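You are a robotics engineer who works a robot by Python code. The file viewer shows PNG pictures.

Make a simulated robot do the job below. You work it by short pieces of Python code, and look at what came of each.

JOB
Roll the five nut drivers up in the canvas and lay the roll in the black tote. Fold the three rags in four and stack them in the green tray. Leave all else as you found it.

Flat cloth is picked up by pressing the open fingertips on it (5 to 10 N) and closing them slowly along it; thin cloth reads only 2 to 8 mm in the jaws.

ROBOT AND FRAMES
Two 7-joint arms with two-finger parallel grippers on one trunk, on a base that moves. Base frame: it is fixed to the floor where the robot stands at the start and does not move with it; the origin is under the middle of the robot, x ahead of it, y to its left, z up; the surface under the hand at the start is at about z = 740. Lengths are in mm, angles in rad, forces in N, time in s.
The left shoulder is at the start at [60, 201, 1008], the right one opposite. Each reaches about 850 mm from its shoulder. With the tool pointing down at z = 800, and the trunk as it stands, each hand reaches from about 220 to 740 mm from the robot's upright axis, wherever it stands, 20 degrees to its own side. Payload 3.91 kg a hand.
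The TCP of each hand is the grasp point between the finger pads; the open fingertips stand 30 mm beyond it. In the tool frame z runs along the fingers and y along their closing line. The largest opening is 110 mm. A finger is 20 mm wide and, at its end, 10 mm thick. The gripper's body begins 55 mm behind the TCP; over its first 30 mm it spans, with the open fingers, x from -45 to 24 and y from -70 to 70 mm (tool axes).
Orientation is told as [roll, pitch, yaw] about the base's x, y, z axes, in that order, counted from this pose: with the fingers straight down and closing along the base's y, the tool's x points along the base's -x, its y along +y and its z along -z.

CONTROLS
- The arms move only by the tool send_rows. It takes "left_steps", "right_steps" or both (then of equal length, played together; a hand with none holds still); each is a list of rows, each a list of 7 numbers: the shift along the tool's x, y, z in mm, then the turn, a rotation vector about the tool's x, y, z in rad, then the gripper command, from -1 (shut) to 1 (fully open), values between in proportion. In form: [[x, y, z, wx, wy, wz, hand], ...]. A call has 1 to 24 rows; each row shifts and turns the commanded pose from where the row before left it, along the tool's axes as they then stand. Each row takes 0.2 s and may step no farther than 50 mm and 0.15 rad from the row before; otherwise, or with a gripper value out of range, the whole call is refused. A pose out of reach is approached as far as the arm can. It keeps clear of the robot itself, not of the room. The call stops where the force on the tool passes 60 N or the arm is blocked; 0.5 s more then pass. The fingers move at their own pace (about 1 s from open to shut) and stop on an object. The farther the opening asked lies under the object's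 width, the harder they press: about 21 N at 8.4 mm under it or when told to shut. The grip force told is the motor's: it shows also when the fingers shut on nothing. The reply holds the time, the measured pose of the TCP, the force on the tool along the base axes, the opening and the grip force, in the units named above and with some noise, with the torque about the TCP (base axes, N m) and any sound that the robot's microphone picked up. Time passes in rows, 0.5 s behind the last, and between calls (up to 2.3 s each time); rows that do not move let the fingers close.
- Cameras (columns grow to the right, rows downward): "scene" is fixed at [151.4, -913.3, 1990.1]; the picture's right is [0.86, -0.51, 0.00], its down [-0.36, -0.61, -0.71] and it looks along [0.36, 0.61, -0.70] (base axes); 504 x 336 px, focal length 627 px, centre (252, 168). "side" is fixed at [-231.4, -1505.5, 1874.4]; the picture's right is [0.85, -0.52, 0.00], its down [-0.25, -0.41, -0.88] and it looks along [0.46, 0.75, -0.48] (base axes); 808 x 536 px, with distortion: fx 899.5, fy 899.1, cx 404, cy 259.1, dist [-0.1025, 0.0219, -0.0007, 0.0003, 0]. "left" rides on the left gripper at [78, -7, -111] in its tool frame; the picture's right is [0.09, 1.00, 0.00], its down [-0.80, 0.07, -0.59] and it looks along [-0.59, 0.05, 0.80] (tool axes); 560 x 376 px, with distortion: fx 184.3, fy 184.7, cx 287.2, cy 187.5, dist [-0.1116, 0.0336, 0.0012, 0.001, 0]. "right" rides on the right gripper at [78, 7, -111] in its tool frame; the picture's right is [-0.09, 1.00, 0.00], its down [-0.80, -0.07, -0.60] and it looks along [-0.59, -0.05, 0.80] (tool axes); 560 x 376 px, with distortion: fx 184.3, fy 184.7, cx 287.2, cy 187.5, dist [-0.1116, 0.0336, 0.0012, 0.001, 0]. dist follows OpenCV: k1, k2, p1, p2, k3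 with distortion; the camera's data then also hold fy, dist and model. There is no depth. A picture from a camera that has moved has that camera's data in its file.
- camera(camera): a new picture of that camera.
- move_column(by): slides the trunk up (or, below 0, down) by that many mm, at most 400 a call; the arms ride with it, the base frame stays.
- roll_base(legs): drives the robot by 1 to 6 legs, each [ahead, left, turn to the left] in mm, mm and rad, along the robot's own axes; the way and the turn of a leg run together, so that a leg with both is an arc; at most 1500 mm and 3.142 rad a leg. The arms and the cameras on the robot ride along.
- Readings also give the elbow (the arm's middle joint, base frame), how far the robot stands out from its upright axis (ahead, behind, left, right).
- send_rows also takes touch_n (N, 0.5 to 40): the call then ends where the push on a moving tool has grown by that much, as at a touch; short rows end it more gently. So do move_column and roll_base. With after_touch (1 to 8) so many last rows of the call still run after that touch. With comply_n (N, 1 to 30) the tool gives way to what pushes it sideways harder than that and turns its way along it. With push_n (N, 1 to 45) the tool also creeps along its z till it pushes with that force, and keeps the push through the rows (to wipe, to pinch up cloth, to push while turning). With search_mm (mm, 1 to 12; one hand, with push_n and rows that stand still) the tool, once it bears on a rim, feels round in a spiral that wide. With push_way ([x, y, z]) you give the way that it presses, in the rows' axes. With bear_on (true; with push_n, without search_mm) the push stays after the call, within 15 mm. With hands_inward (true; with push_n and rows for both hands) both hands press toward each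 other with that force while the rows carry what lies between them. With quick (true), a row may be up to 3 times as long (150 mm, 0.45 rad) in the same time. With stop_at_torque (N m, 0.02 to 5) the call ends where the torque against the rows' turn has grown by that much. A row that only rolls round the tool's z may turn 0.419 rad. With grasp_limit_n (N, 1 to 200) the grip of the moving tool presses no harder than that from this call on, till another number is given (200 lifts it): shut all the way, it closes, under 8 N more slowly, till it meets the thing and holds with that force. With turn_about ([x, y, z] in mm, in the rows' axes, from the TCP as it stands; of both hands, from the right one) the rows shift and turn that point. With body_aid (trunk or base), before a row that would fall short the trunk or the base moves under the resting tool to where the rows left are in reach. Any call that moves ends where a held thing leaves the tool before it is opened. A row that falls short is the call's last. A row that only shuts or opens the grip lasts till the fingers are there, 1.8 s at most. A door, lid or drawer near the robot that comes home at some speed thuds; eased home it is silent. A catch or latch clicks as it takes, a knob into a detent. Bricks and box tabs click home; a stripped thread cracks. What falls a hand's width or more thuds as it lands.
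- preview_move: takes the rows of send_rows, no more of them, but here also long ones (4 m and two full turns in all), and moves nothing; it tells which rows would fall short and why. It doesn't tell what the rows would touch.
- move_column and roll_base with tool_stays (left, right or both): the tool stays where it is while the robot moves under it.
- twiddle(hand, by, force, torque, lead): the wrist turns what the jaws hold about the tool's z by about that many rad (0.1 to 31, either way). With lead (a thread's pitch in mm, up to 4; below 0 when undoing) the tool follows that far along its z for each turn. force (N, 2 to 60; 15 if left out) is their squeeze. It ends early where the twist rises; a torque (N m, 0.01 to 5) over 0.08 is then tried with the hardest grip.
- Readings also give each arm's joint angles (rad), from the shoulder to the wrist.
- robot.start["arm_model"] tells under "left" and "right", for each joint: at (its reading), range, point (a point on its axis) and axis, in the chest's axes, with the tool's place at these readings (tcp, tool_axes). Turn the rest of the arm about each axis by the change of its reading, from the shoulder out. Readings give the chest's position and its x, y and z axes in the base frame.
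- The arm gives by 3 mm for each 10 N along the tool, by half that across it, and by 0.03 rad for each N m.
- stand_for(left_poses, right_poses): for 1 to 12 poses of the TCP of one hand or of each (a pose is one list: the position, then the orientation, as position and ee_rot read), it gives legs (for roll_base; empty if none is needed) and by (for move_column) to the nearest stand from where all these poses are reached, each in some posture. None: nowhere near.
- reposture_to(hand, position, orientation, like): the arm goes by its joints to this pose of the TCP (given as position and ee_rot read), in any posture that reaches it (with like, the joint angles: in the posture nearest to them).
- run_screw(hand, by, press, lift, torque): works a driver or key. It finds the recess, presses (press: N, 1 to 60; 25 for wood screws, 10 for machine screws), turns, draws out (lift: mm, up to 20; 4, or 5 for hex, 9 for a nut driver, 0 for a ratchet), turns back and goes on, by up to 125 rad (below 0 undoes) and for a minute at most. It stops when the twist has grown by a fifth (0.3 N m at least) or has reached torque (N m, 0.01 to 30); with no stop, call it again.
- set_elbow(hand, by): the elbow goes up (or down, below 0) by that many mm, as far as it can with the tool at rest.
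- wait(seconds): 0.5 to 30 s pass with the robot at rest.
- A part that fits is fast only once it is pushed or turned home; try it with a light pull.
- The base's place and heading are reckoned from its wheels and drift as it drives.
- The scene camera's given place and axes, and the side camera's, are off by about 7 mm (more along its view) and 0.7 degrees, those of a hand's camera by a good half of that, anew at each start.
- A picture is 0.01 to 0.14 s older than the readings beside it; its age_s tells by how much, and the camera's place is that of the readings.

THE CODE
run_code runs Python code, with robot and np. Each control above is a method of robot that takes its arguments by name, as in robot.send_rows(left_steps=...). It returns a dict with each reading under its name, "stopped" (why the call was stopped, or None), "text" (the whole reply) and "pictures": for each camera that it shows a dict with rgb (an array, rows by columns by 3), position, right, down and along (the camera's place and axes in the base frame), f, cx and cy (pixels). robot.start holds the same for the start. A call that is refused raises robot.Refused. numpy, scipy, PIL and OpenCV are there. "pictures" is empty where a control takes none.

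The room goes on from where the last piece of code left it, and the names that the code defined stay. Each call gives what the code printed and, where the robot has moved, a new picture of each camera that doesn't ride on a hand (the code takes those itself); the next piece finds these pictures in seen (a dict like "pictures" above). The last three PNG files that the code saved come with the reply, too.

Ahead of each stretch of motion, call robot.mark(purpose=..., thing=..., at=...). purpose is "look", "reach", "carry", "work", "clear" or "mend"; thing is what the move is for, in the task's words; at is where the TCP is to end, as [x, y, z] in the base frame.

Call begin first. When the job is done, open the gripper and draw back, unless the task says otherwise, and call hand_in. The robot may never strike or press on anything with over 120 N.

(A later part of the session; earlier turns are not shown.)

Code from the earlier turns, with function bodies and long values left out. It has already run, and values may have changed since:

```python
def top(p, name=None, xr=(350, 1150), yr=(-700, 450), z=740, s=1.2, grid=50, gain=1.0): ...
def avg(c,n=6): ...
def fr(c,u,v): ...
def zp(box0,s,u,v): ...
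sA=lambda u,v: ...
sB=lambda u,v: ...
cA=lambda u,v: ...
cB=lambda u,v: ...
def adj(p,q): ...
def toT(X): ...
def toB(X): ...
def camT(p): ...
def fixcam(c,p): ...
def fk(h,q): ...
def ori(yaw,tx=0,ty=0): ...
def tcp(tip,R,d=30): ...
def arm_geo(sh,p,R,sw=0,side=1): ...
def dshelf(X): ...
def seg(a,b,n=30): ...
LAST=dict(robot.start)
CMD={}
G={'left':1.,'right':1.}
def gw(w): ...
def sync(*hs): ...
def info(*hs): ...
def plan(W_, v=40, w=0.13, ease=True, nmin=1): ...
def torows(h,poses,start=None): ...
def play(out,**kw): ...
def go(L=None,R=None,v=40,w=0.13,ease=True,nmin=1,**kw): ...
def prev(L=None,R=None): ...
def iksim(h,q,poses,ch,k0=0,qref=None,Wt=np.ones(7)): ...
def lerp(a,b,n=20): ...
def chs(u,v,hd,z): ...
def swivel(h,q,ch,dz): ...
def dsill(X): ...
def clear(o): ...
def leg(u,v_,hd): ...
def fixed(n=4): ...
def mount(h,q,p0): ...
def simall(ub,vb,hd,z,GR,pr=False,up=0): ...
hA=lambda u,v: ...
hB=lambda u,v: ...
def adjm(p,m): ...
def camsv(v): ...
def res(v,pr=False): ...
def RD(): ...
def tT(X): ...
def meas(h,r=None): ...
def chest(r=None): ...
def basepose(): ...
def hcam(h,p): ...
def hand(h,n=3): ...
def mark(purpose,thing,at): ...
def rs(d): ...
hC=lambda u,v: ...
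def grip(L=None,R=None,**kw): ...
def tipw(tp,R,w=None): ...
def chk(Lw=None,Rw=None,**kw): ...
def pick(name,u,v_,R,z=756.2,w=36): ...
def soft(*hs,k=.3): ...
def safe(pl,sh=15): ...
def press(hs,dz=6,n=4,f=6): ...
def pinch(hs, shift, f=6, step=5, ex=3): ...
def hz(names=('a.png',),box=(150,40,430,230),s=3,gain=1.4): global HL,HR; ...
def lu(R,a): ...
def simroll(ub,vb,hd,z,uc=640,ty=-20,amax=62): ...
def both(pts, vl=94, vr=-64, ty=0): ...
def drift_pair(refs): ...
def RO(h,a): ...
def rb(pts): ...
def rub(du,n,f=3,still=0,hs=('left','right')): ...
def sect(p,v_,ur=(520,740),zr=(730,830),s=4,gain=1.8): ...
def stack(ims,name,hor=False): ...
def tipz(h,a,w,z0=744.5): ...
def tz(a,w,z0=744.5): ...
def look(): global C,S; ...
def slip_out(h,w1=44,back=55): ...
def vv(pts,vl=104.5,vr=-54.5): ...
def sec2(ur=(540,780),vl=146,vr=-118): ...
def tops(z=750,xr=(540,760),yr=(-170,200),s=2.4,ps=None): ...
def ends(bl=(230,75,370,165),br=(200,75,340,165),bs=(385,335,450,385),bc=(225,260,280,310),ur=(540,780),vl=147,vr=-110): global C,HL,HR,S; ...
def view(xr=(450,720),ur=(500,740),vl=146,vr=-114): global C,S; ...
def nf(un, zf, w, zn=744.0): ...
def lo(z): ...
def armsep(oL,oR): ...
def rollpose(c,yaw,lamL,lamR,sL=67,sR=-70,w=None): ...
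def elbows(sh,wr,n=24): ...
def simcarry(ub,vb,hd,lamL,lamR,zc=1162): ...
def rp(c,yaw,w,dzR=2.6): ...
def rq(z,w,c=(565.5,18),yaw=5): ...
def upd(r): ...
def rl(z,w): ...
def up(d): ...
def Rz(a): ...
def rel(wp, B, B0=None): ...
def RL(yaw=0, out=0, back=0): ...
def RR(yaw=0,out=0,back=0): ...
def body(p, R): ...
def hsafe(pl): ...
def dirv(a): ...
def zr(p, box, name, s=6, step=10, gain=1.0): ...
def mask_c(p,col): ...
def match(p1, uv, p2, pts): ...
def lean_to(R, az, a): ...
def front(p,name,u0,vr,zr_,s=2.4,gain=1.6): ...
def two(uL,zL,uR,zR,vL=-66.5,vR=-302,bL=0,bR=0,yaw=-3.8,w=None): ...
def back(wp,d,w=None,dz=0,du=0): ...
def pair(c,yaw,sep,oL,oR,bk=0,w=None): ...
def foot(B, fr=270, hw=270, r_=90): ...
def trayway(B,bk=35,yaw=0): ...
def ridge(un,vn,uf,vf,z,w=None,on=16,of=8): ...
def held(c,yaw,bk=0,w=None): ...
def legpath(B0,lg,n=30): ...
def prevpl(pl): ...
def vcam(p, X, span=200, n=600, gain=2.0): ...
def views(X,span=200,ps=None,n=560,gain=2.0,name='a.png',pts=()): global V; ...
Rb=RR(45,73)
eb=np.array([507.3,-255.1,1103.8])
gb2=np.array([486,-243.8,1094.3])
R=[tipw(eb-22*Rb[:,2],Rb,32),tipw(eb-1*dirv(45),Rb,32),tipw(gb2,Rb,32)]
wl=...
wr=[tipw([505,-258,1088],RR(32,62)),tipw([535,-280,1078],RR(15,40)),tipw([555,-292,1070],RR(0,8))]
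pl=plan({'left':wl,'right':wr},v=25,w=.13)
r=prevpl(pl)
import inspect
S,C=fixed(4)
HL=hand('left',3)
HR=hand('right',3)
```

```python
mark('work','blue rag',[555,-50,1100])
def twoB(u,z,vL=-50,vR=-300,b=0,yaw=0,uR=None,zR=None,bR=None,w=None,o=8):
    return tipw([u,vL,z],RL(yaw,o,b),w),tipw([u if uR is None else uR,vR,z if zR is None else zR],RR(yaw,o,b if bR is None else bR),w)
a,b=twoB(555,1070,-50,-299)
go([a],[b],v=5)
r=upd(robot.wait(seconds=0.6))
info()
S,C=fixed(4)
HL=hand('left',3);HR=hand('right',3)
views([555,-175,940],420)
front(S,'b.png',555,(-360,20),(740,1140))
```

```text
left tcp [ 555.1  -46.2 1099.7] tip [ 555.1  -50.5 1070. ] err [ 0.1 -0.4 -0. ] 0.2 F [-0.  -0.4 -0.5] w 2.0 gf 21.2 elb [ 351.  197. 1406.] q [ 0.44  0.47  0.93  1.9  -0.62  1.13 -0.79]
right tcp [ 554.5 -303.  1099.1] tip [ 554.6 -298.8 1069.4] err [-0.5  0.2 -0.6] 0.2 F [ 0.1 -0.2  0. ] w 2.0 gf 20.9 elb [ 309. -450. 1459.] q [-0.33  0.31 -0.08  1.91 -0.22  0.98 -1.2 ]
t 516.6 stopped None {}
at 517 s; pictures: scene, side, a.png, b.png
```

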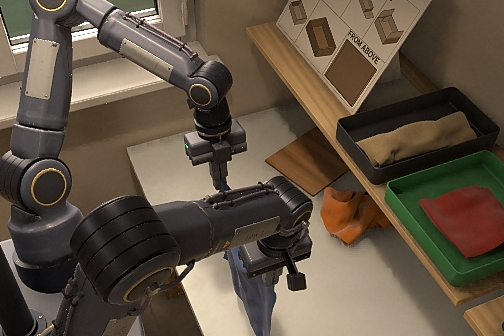

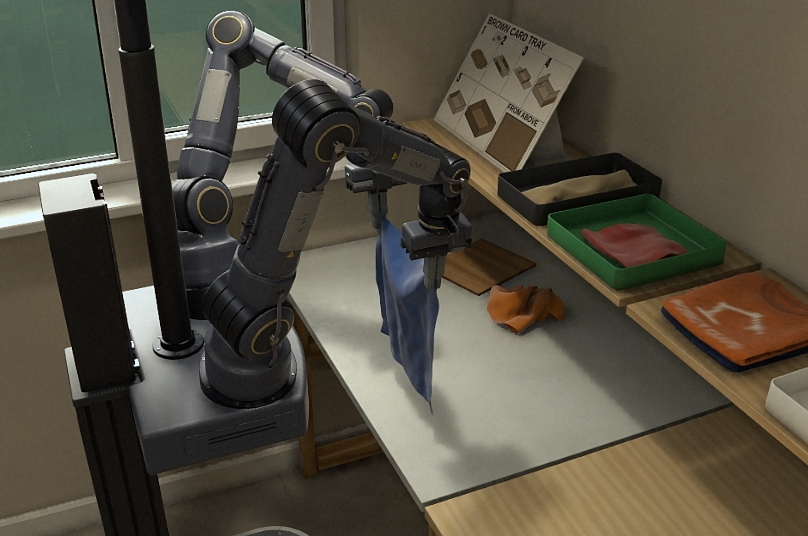

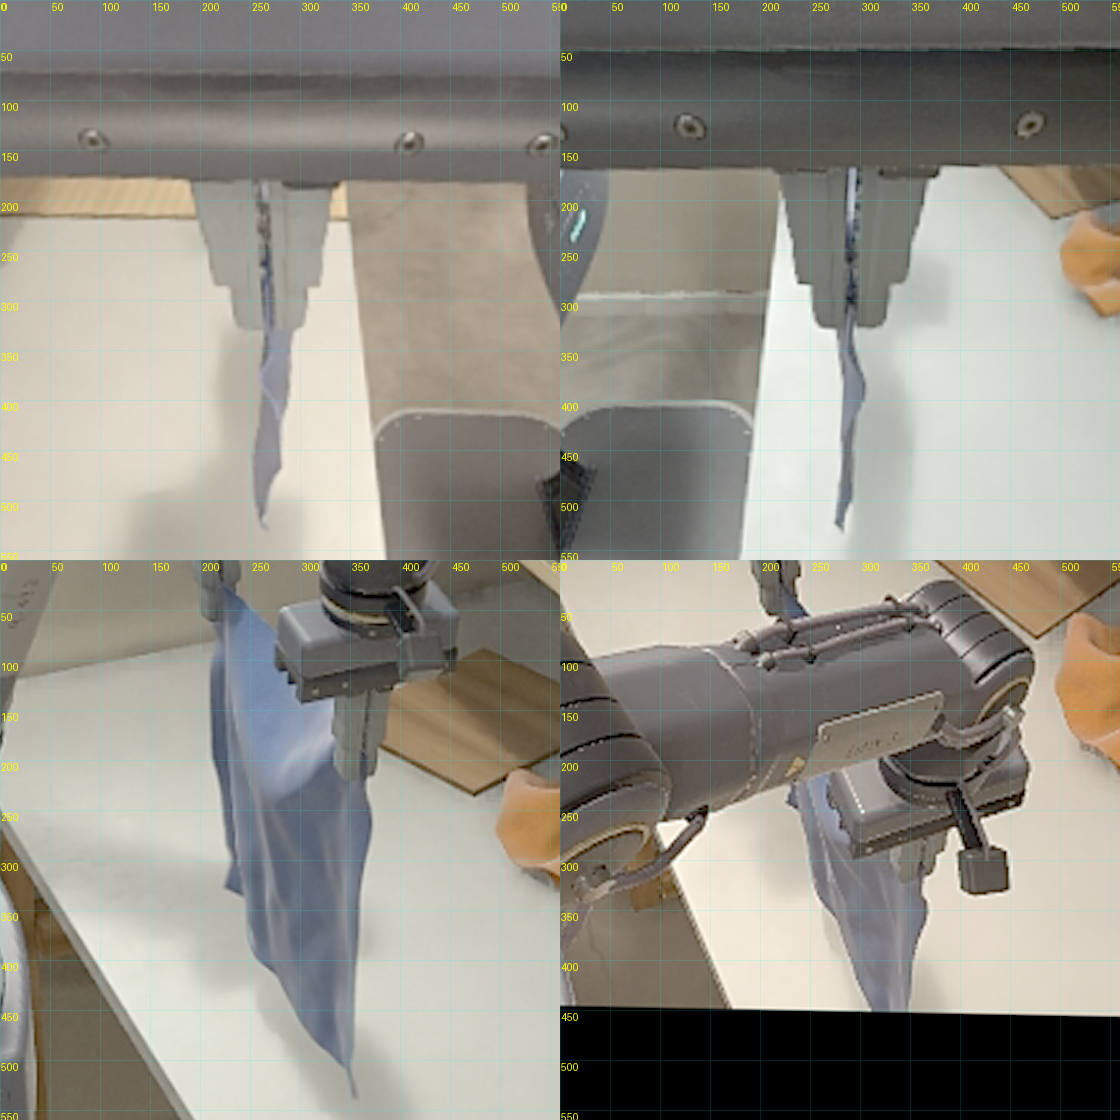

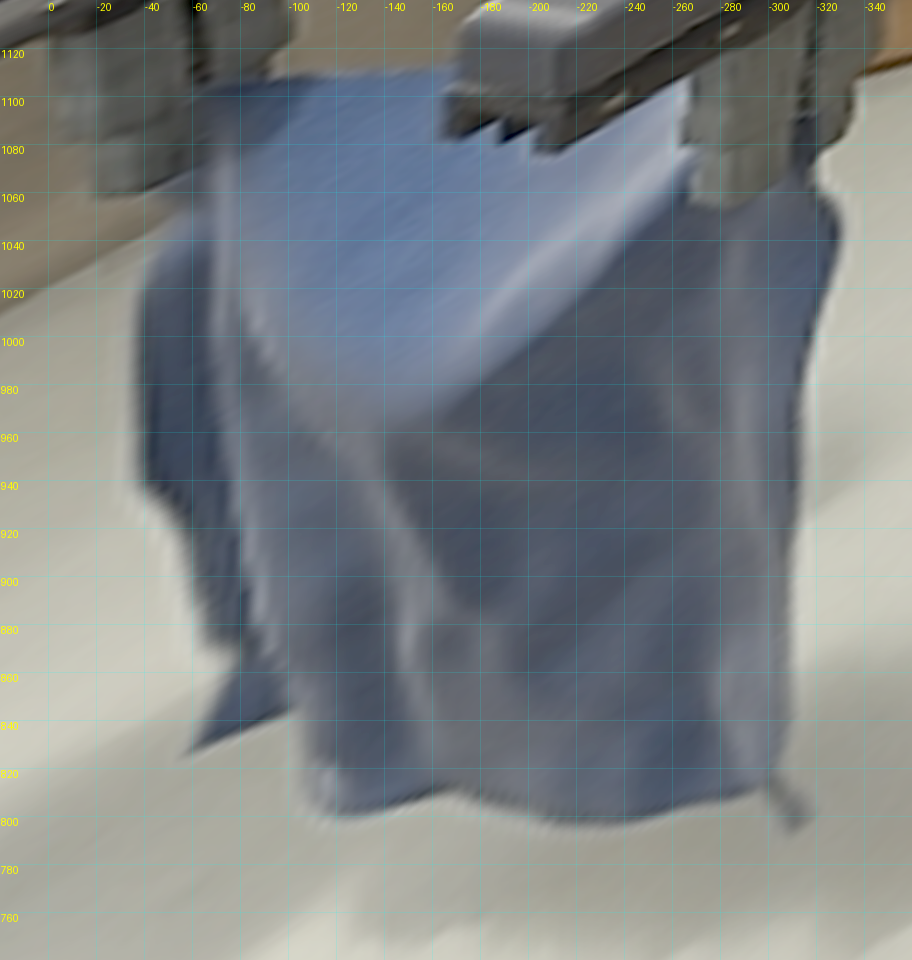

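```python
a,b=twoB(555,1070,-44,-304)
go([a],[b],v=4)
r=upd(robot.wait(seconds=0.5))
info()
S,C=fixed(4)
HL=hand('left',3);HR=hand('right',3)
views([555,-175,940],420)
front(S,'b.png',555,(-360,20),(740,1140))
```

```text
left tcp [ 555.2  -40.3 1099.8] tip [ 555.2  -44.6 1070.1] err [ 0.2 -0.5  0.1] 0.2 F [-0.2 -0.3 -0.4] w 2.0 gf 21.3 elb [ 346.  198. 1407.] q [ 0.46  0.46  0.93  1.91 -0.62  1.13 -0.81]
right tcp [ 554.7 -307.8 1099. ] tip [ 554.8 -303.6 1069.3] err [-0.3  0.3 -0.7] 0.2 F [0.2 0.1 0.1] w 2.0 gf 20.5 elb [ 307. -452. 1459.] q [-0.32  0.3  -0.08  1.91 -0.22  0.99 -1.22]
t 518.4 stopped None {}
at 519 s; pictures: scene, side, a.png, b.png
```

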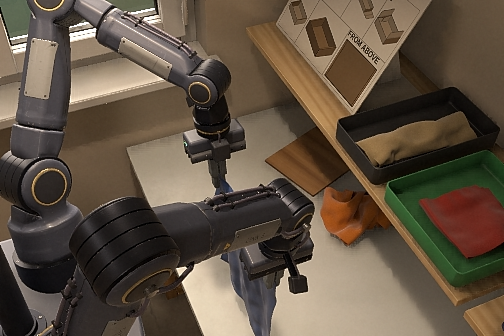

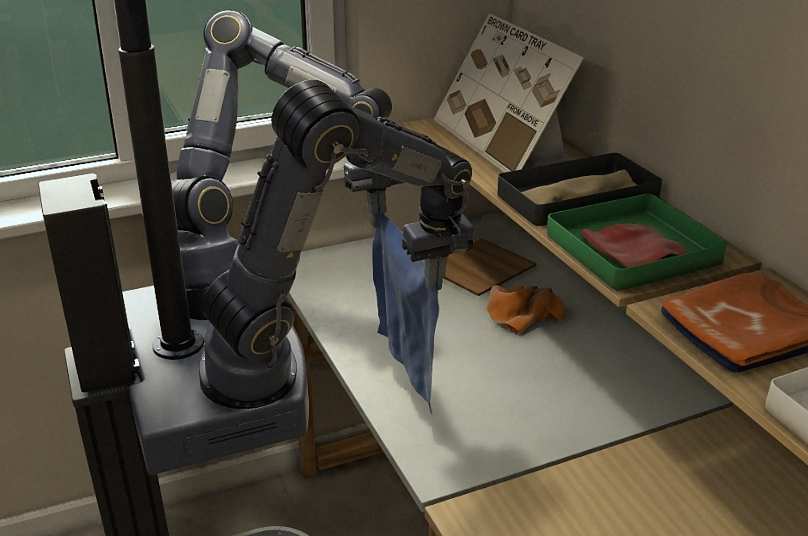

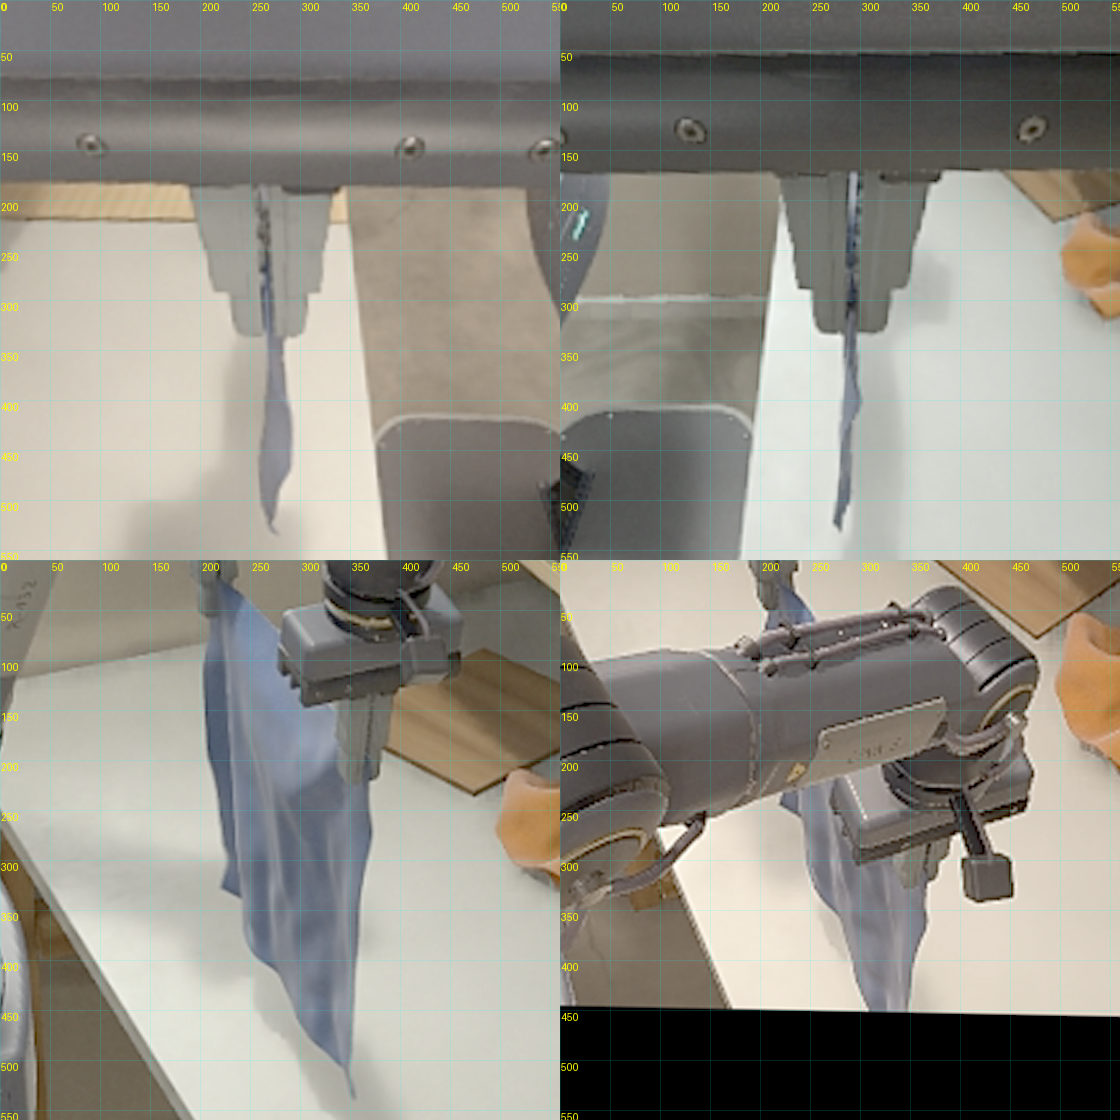

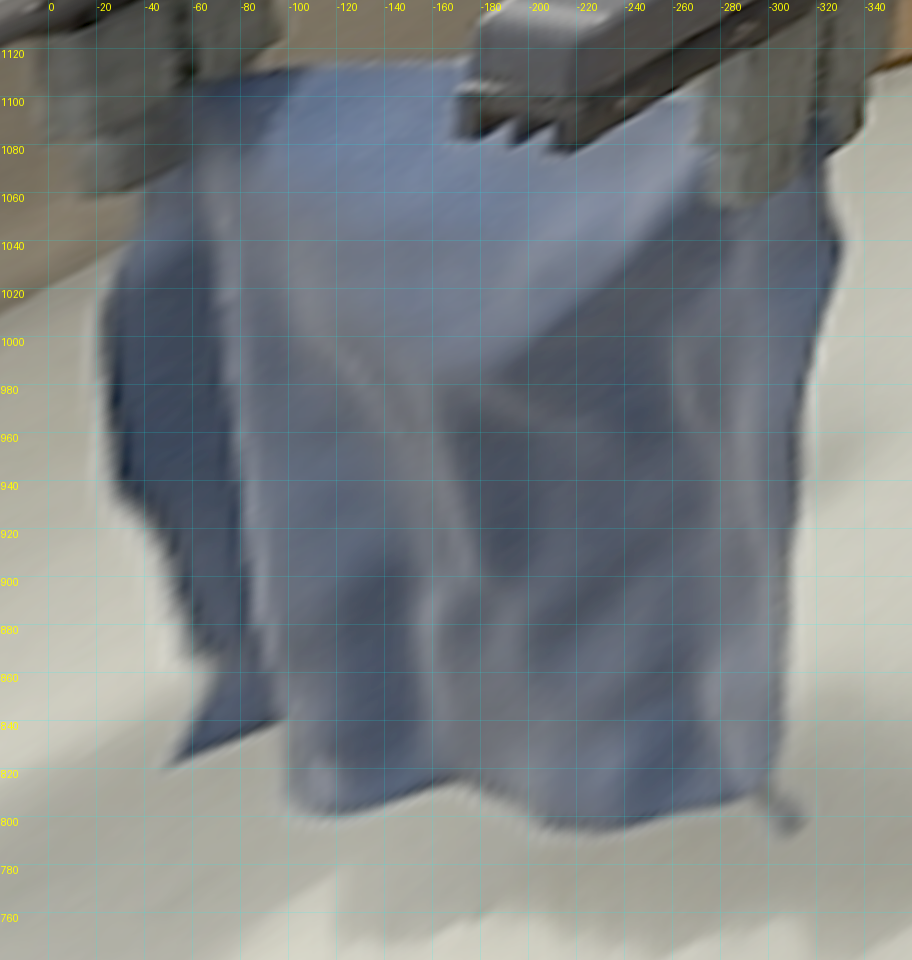

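```python
a,b=twoB(555,1070,-40.5,-307.5)
go([a],[b],v=3)
r=upd(robot.wait(seconds=0.5))
info()
S,C=fixed(4)
HL=hand('left',3);HR=hand('right',3)
views([555,-175,940],420)
front(S,'b.png',555,(-360,20),(740,1140))
```

```text
left tcp [ 555.4  -37.2 1099.4] tip [ 555.4  -41.5 1069.7] err [ 0.4 -0.9 -0.3] 0.2 F [-0.4 -2.6 -0.1] w 2.0 gf 21.5 elb [ 345.  199. 1408.] q [ 0.48  0.46  0.93  1.91 -0.62  1.13 -0.82]
right tcp [ 554.6 -311.1 1098.6] tip [ 554.7 -306.8 1068.9] err [-0.4  0.6 -1.1] 0.3 F [0.1 2.1 0.1] w 2.0 gf 20.8 elb [ 306. -453. 1459.] q [-0.31  0.3  -0.09  1.91 -0.21  0.99 -1.23]
t 520.4 stopped None {}
at 520 s; pictures: scene, side, a.png, b.png
```

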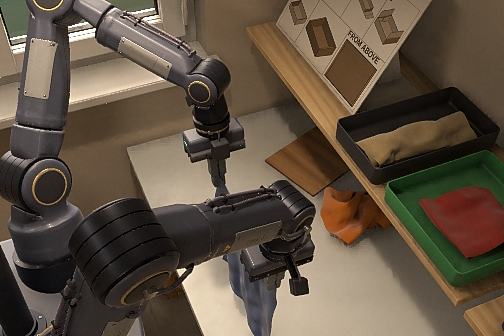

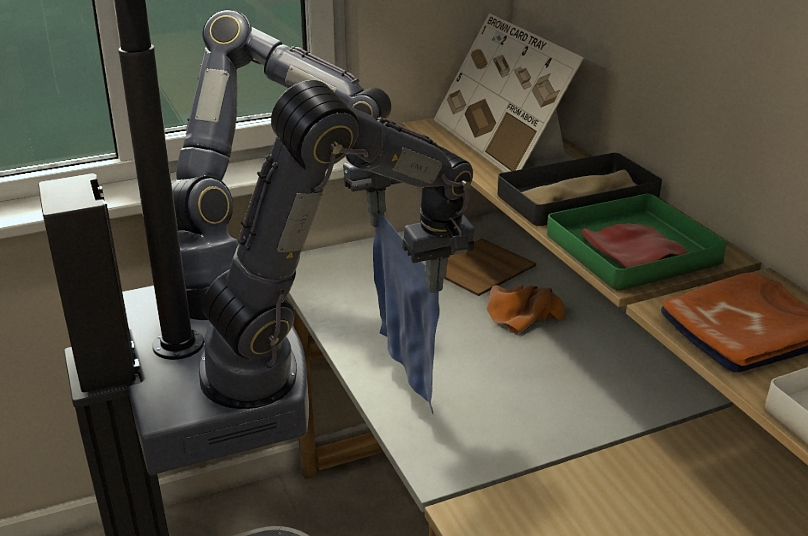

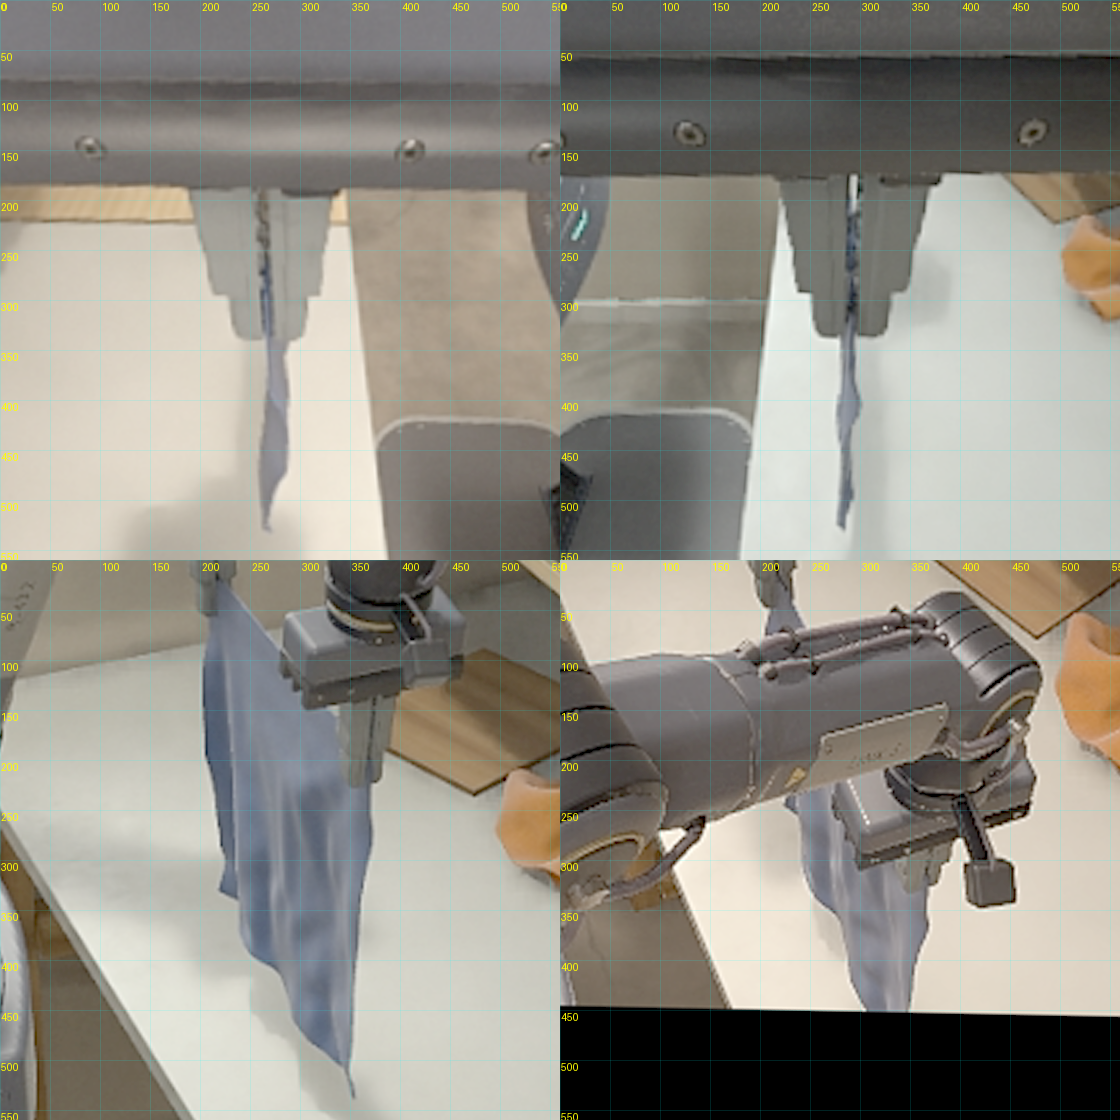

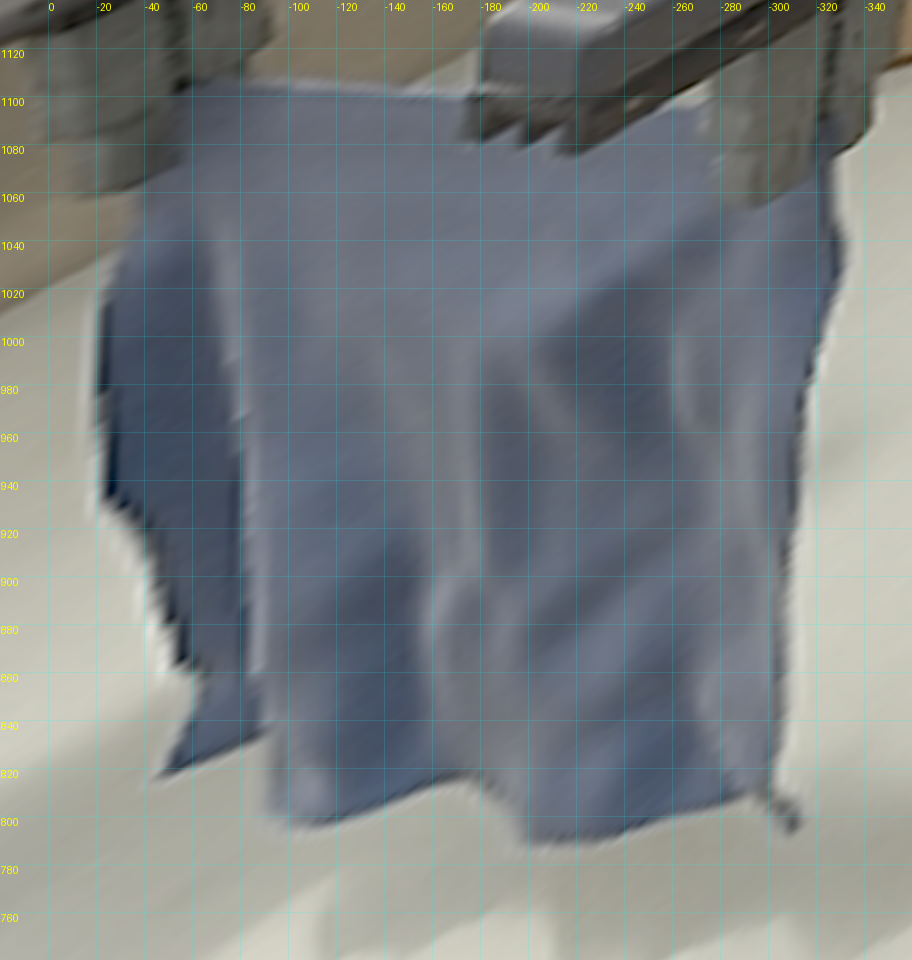

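```python
def tB(u,z,b=0,du=0,dv=0,w=None,sl=0):
    return twoB(u,z,-41+dv-sl,-307+dv+sl,b=b,uR=u+du,w=w)
W=[tB(575,1012),tB(660,948),tB(735,880)]
pl=plan({'left':[a for a,b in W],'right':[b for a,b in W]},v=22)
safe(pl);hsafe(pl);r=prevpl(pl)
assert 'every row' in r['text']
mark('work','blue rag',[735,-37,910])
play(pl)
info()
S,C=fixed(4)
HL=hand('left',3);HR=hand('right',3)
tops(742,(540,800),(-360,10),1.6)
```

```text
left 14 {'shelf': 73, 'elbv': 204, 'sill': 314, 'err': 0, 'elb': [510.0, 164.0, 1243.0], 'q': [0.3, 1.16, 0.64, 1.26, -0.95, 1.06, -0.98]}
right 14 {'shelf': 73, 'elbv': -406, 'sill': 753, 'err': 0, 'elb': [504.0, -406.0, 1311.0], 'q': [-0.08, 1.05, -0.08, 1.26, -0.19, 0.85, -1.41]}
left hand to shelf+bins 38.0 lowest body z 961.0 max v 81.0
right hand to shelf+bins 38.0 lowest body z 961.0 max v -274.0
hand-hand 201.0
every row is in reach
left tcp [735.  -37.3 909.4] tip [735.1 -41.6 879.7] err [ 0.  -0.5 -0.3] 0.2 F [-0.5 -2.   0. ] w 2.0 gf 20.8 elb [ 507.  166. 1244.] q [ 0.3   1.15  0.65  1.28 -0.95  1.05 -0.96]
right tcp [ 735.3 -310.6  909.6] tip [ 735.4 -306.3  879.9] err [ 0.3  0.6 -0.1] 0.2 F [-0.   1.7 -0.1] w 2.0 gf 21.0 elb [ 502. -407. 1315.] q [-0.09  1.04 -0.09  1.28 -0.18  0.84 -1.41]
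t 524.2 stopped None {}
at 524 s; pictures: scene, side, b.png
```

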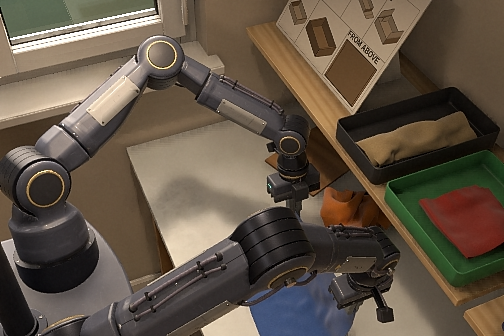

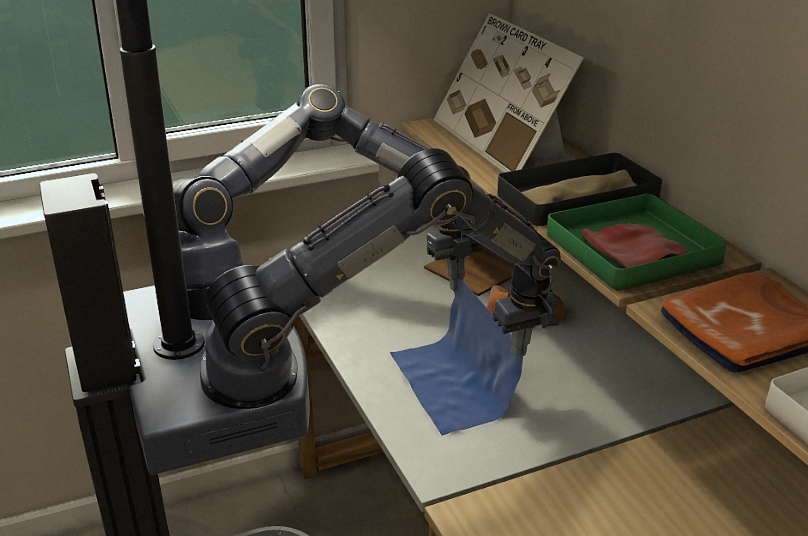

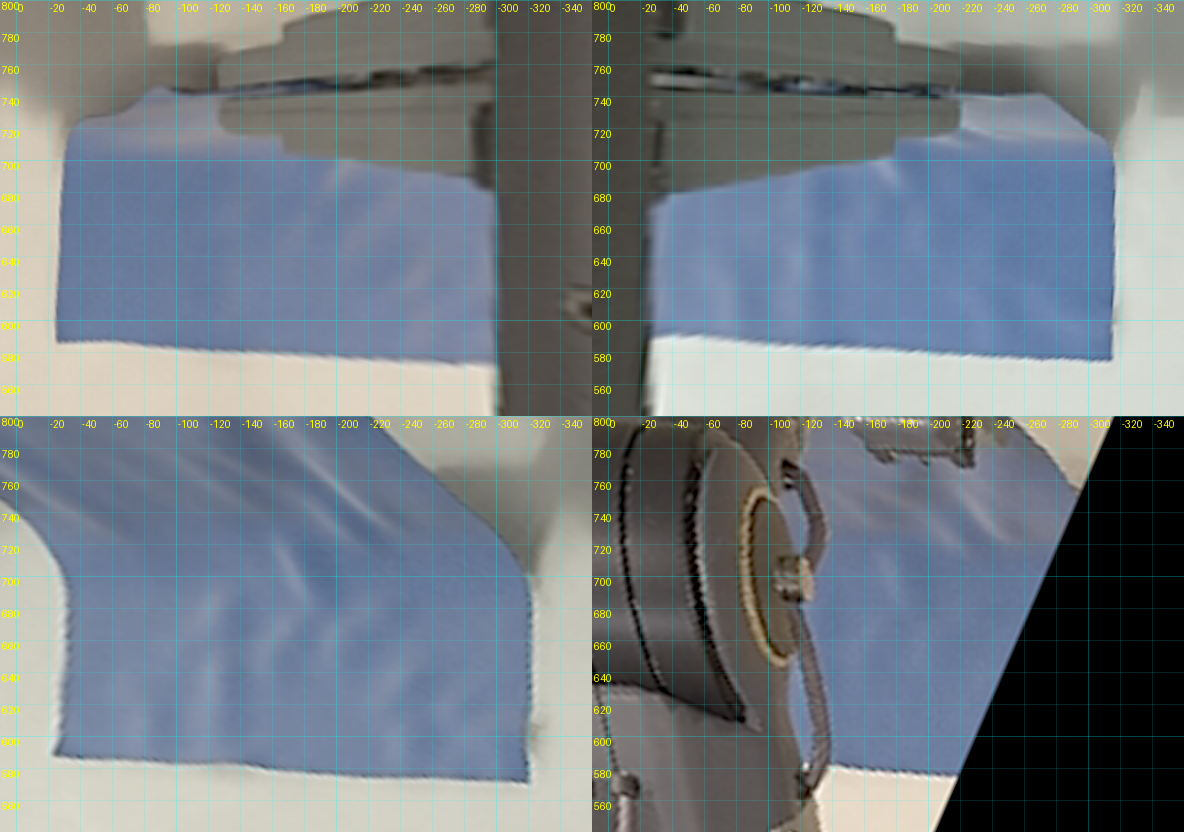

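```python
def tB2(uL,z,du,b,yaw,vL=-41,vR=-306,w=None): return twoB(uL,z,vL,vR,b=b,uR=uL+du,yaw=yaw,w=w)
W=[tB2(692,848,-6,8,-1.3,-41,-306.5),tB2(650,797,-12,16,-2.7),tB2(630,763,-14,20,-2.7,-41,-305.5),tB2(620,752,-15,20,-2.7,-41,-305.5)]
pl=plan({'left':[a for a,b in W],'right':[b for a,b in W]},v=[20,18,13,7])
safe(pl);hsafe(pl);r=prevpl(pl)
assert 'every row' in r['text']
mark('work','blue rag',W[-1][0][0])
play(pl)
info()
S,C=fixed(4)
HL=hand('left',3);HR=hand('right',3)
tops(745,(540,800),(-360,10),1.6)
views([660,-170,750],420)
```

```text
left 14 {'shelf': 82, 'elbv': 186, 'sill': 279, 'err': 0, 'elb': [508.0, 186.0, 1216.0], 'q': [0.39, 1.21, 0.35, 1.92, -2.31, 0.53, 0.28]}
right 14 {'shelf': 83, 'elbv': -342, 'sill': 737, 'err': 0, 'elb': [520.0, -342.0, 1283.0], 'q': [-0.24, 1.21, -0.35, 1.98, -0.19, -0.36, -1.26]}
left hand to shelf+bins 49.0 lowest body z 804.0 max v 84.0
right hand to shelf+bins 49.0 lowest body z 804.0 max v -268.0
hand-hand 199.0
every row is in reach
left tcp [610.9 -37.  779.9] tip [620.7 -41.7 752. ] err [ 0.8 -0.7 -0. ] 0.2 F [ 0.2 -0.2  1.3] w 2.0 gf 21.3 elb [ 504.  188. 1213.] q [ 0.4   1.21  0.37  1.92 -2.29  0.55  0.24]
right tcp [ 595.5 -308.6  780. ] tip [ 605.9 -304.9  752.1] err [0.9 0.6 0.1] 0.2 F [0.3 0.6 0.2] w 2.0 gf 21.0 elb [ 518. -343. 1283.] q [-0.24  1.21 -0.35  1.98 -0.2  -0.36 -1.25]
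t 527.5 stopped None {}
at 528 s; pictures: scene, side, b.png, a.png
```

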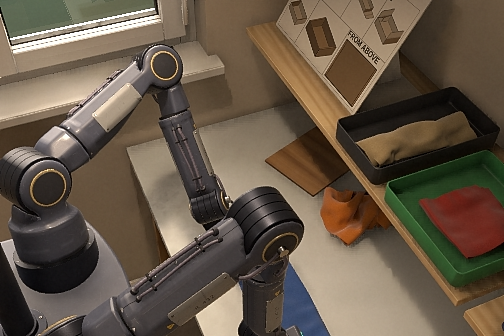

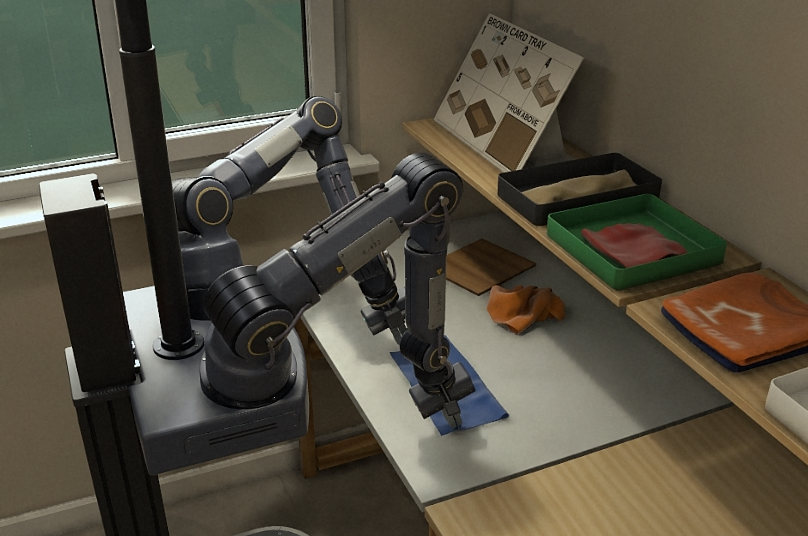

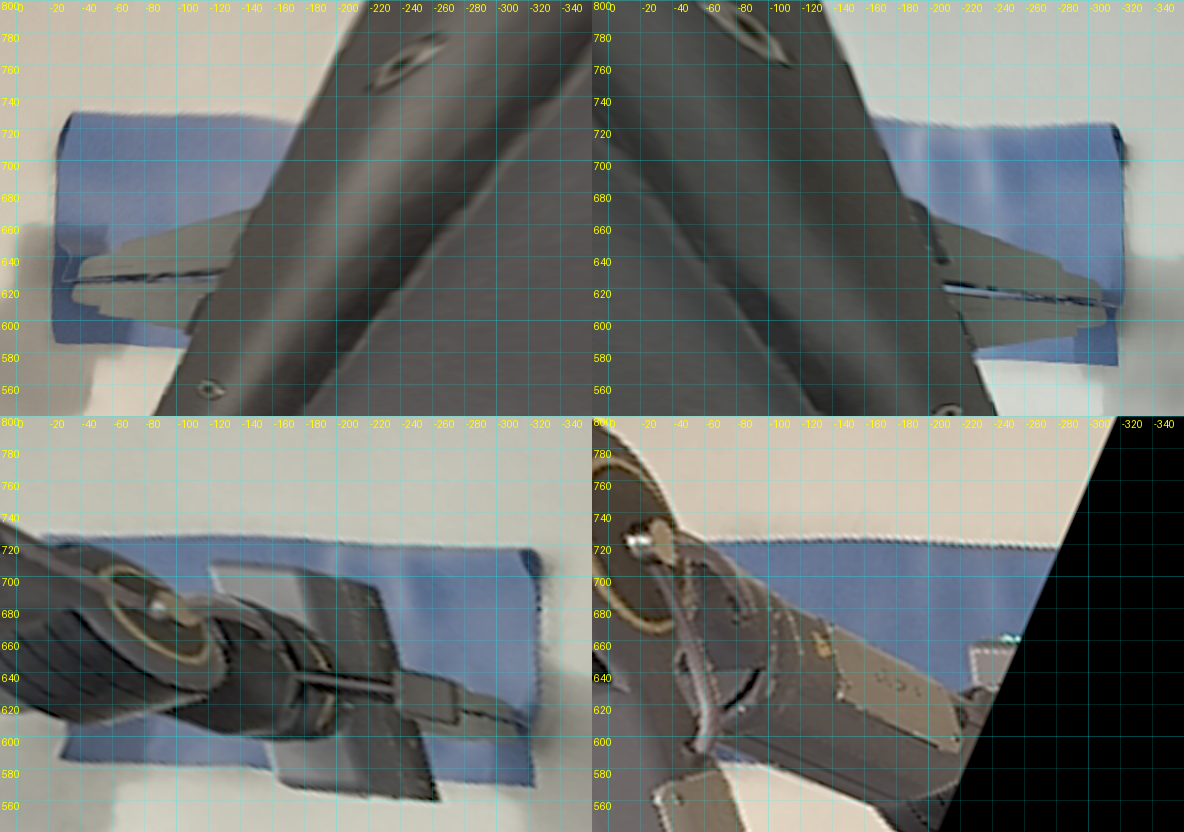

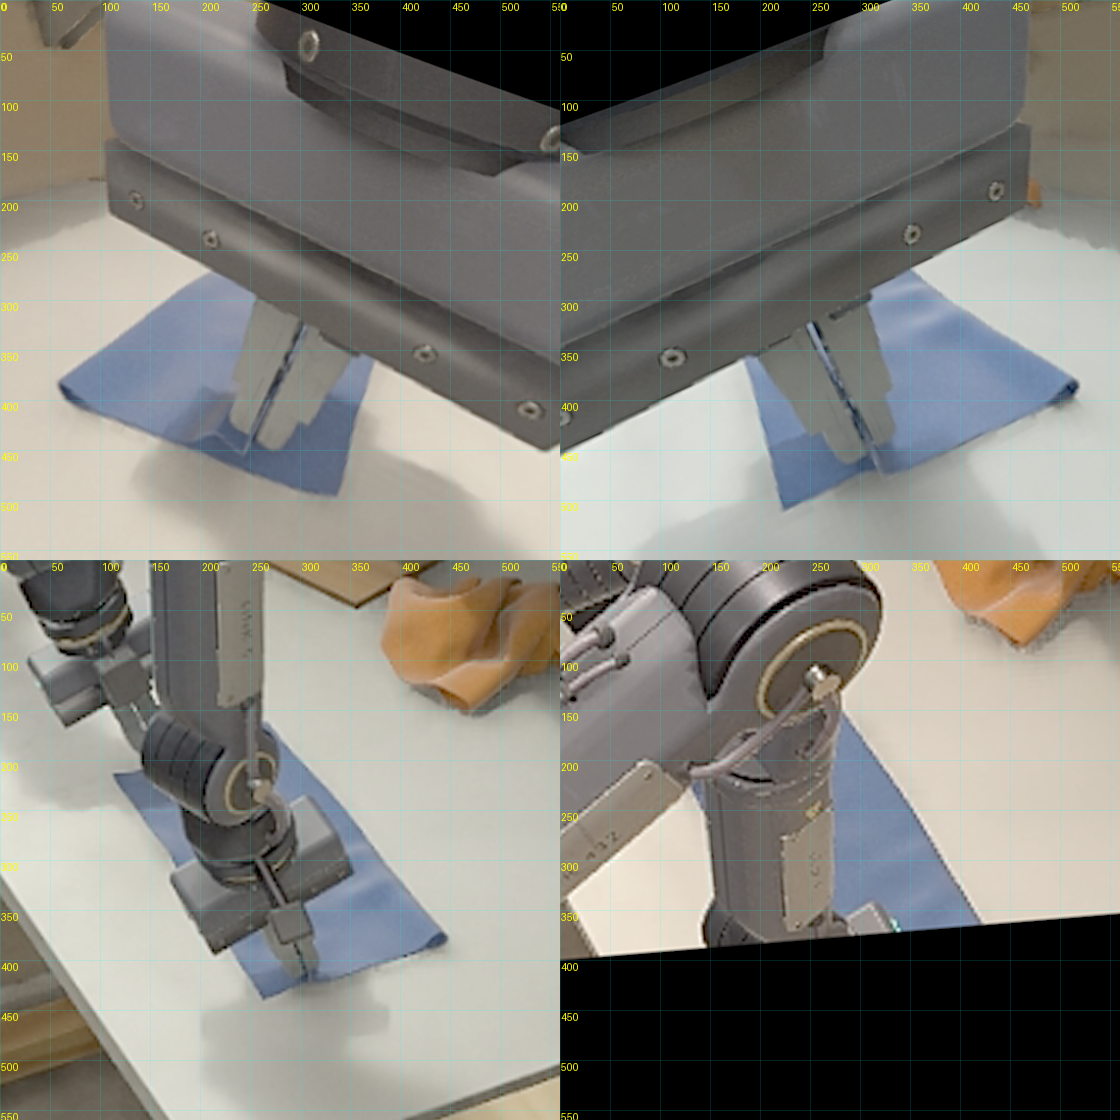

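```python
e=tB2(620,752,-15,20,-2.7,-41,-305.5)
A1=[back(e[0],22,18,0,-4),back(e[1],22,18,0,-4)]
A2=[back(e[0],55,26,8,-4),back(e[1],55,26,8,-4)]
A3=pair([635,-174,835],40,200,12,8,5,36)
A4=ridge(594,-171,711,-177,810,36)
W=[A1,A2,A3,A4]
G0=dict(G);G['left']=G['right']=gw(16)
pl=plan({'left':[a for a,b in W],'right':[b for a,b in W]},v=[14,22,36,30])
safe(pl);hsafe(pl);r=prevpl(pl)
G.update(G0)
```

```text
left 17 {'shelf': 264, 'elbv': 197, 'sill': 274, 'err': 0, 'elb': [540.0, 90.0, 1211.0], 'q': [0.1, 1.32, 0.65, 1.86, -1.86, 1.0, 1.75]}
right 17 {'shelf': 52, 'elbv': -341, 'sill': 584, 'err': 0, 'elb': [543.0, -350.0, 1209.0], 'q': [-0.12, 1.41, 0.31, 0.98, -0.69, 1.11, -2.44]}
left hand to shelf+bins 221.0 lowest body z 809.0 max v 93.0
right hand to shelf+bins 32.0 lowest body z 809.0 max v -105.0
hand-hand 65.0
every row is in reach
at 528 s; pictures: scene, side
```

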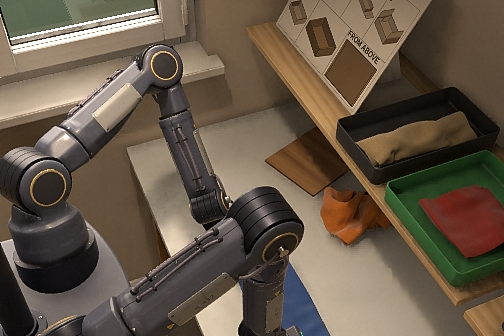

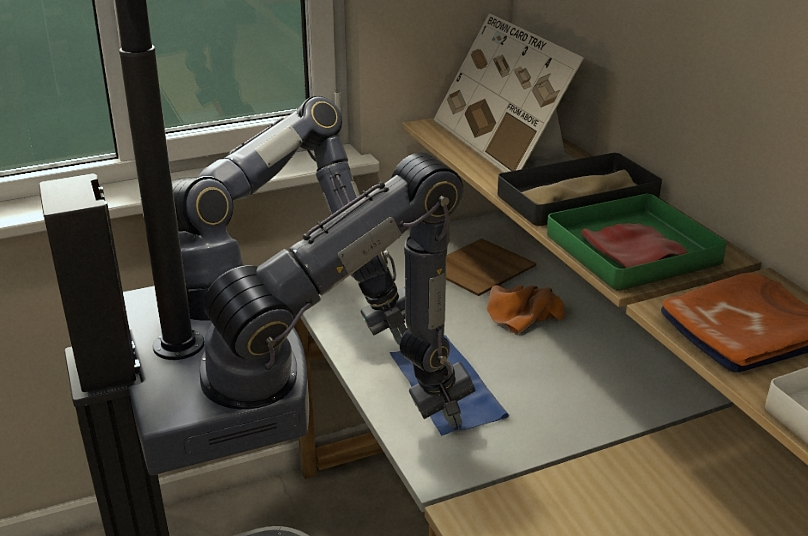

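```python
mark('clear','blue rag',A2[0][0])
grip(L=16,R=16)
pl=plan({'left':[a for a,b in W],'right':[b for a,b in W]},v=[14,22,36,30])
mark('reach','blue rag',A4[0][0])
play(pl)
info()
S,C=fixed(4)
HL=hand('left',3);HR=hand('right',3)
tops(745,(540,800),(-360,10),1.6)
views([660,-170,750],420)
```

```text
left tcp [ 585.5 -171.1  838.8] tip [ 593.6 -171.5  809.9] err [-0.3 -0.5 -0. ] 0.3 F [0.2 0.  0.1] w 36.1 gf 0.0 elb [ 538.   87. 1215.] q [ 0.09  1.32  0.64  1.86 -1.85  0.99  1.75]
right tcp [ 715.5 -177.1  839.6] tip [ 711.3 -176.9  809.9] err [ 0.4  0.1 -0.1] 0.2 F [0.2 0.2 0.2] w 35.9 gf 0.2 elb [ 541. -347. 1216.] q [-0.14  1.4   0.27  0.99 -0.65  1.09 -2.45]
t 532.2 stopped None {}
at 532 s; pictures: scene, side, b.png, a.png
```

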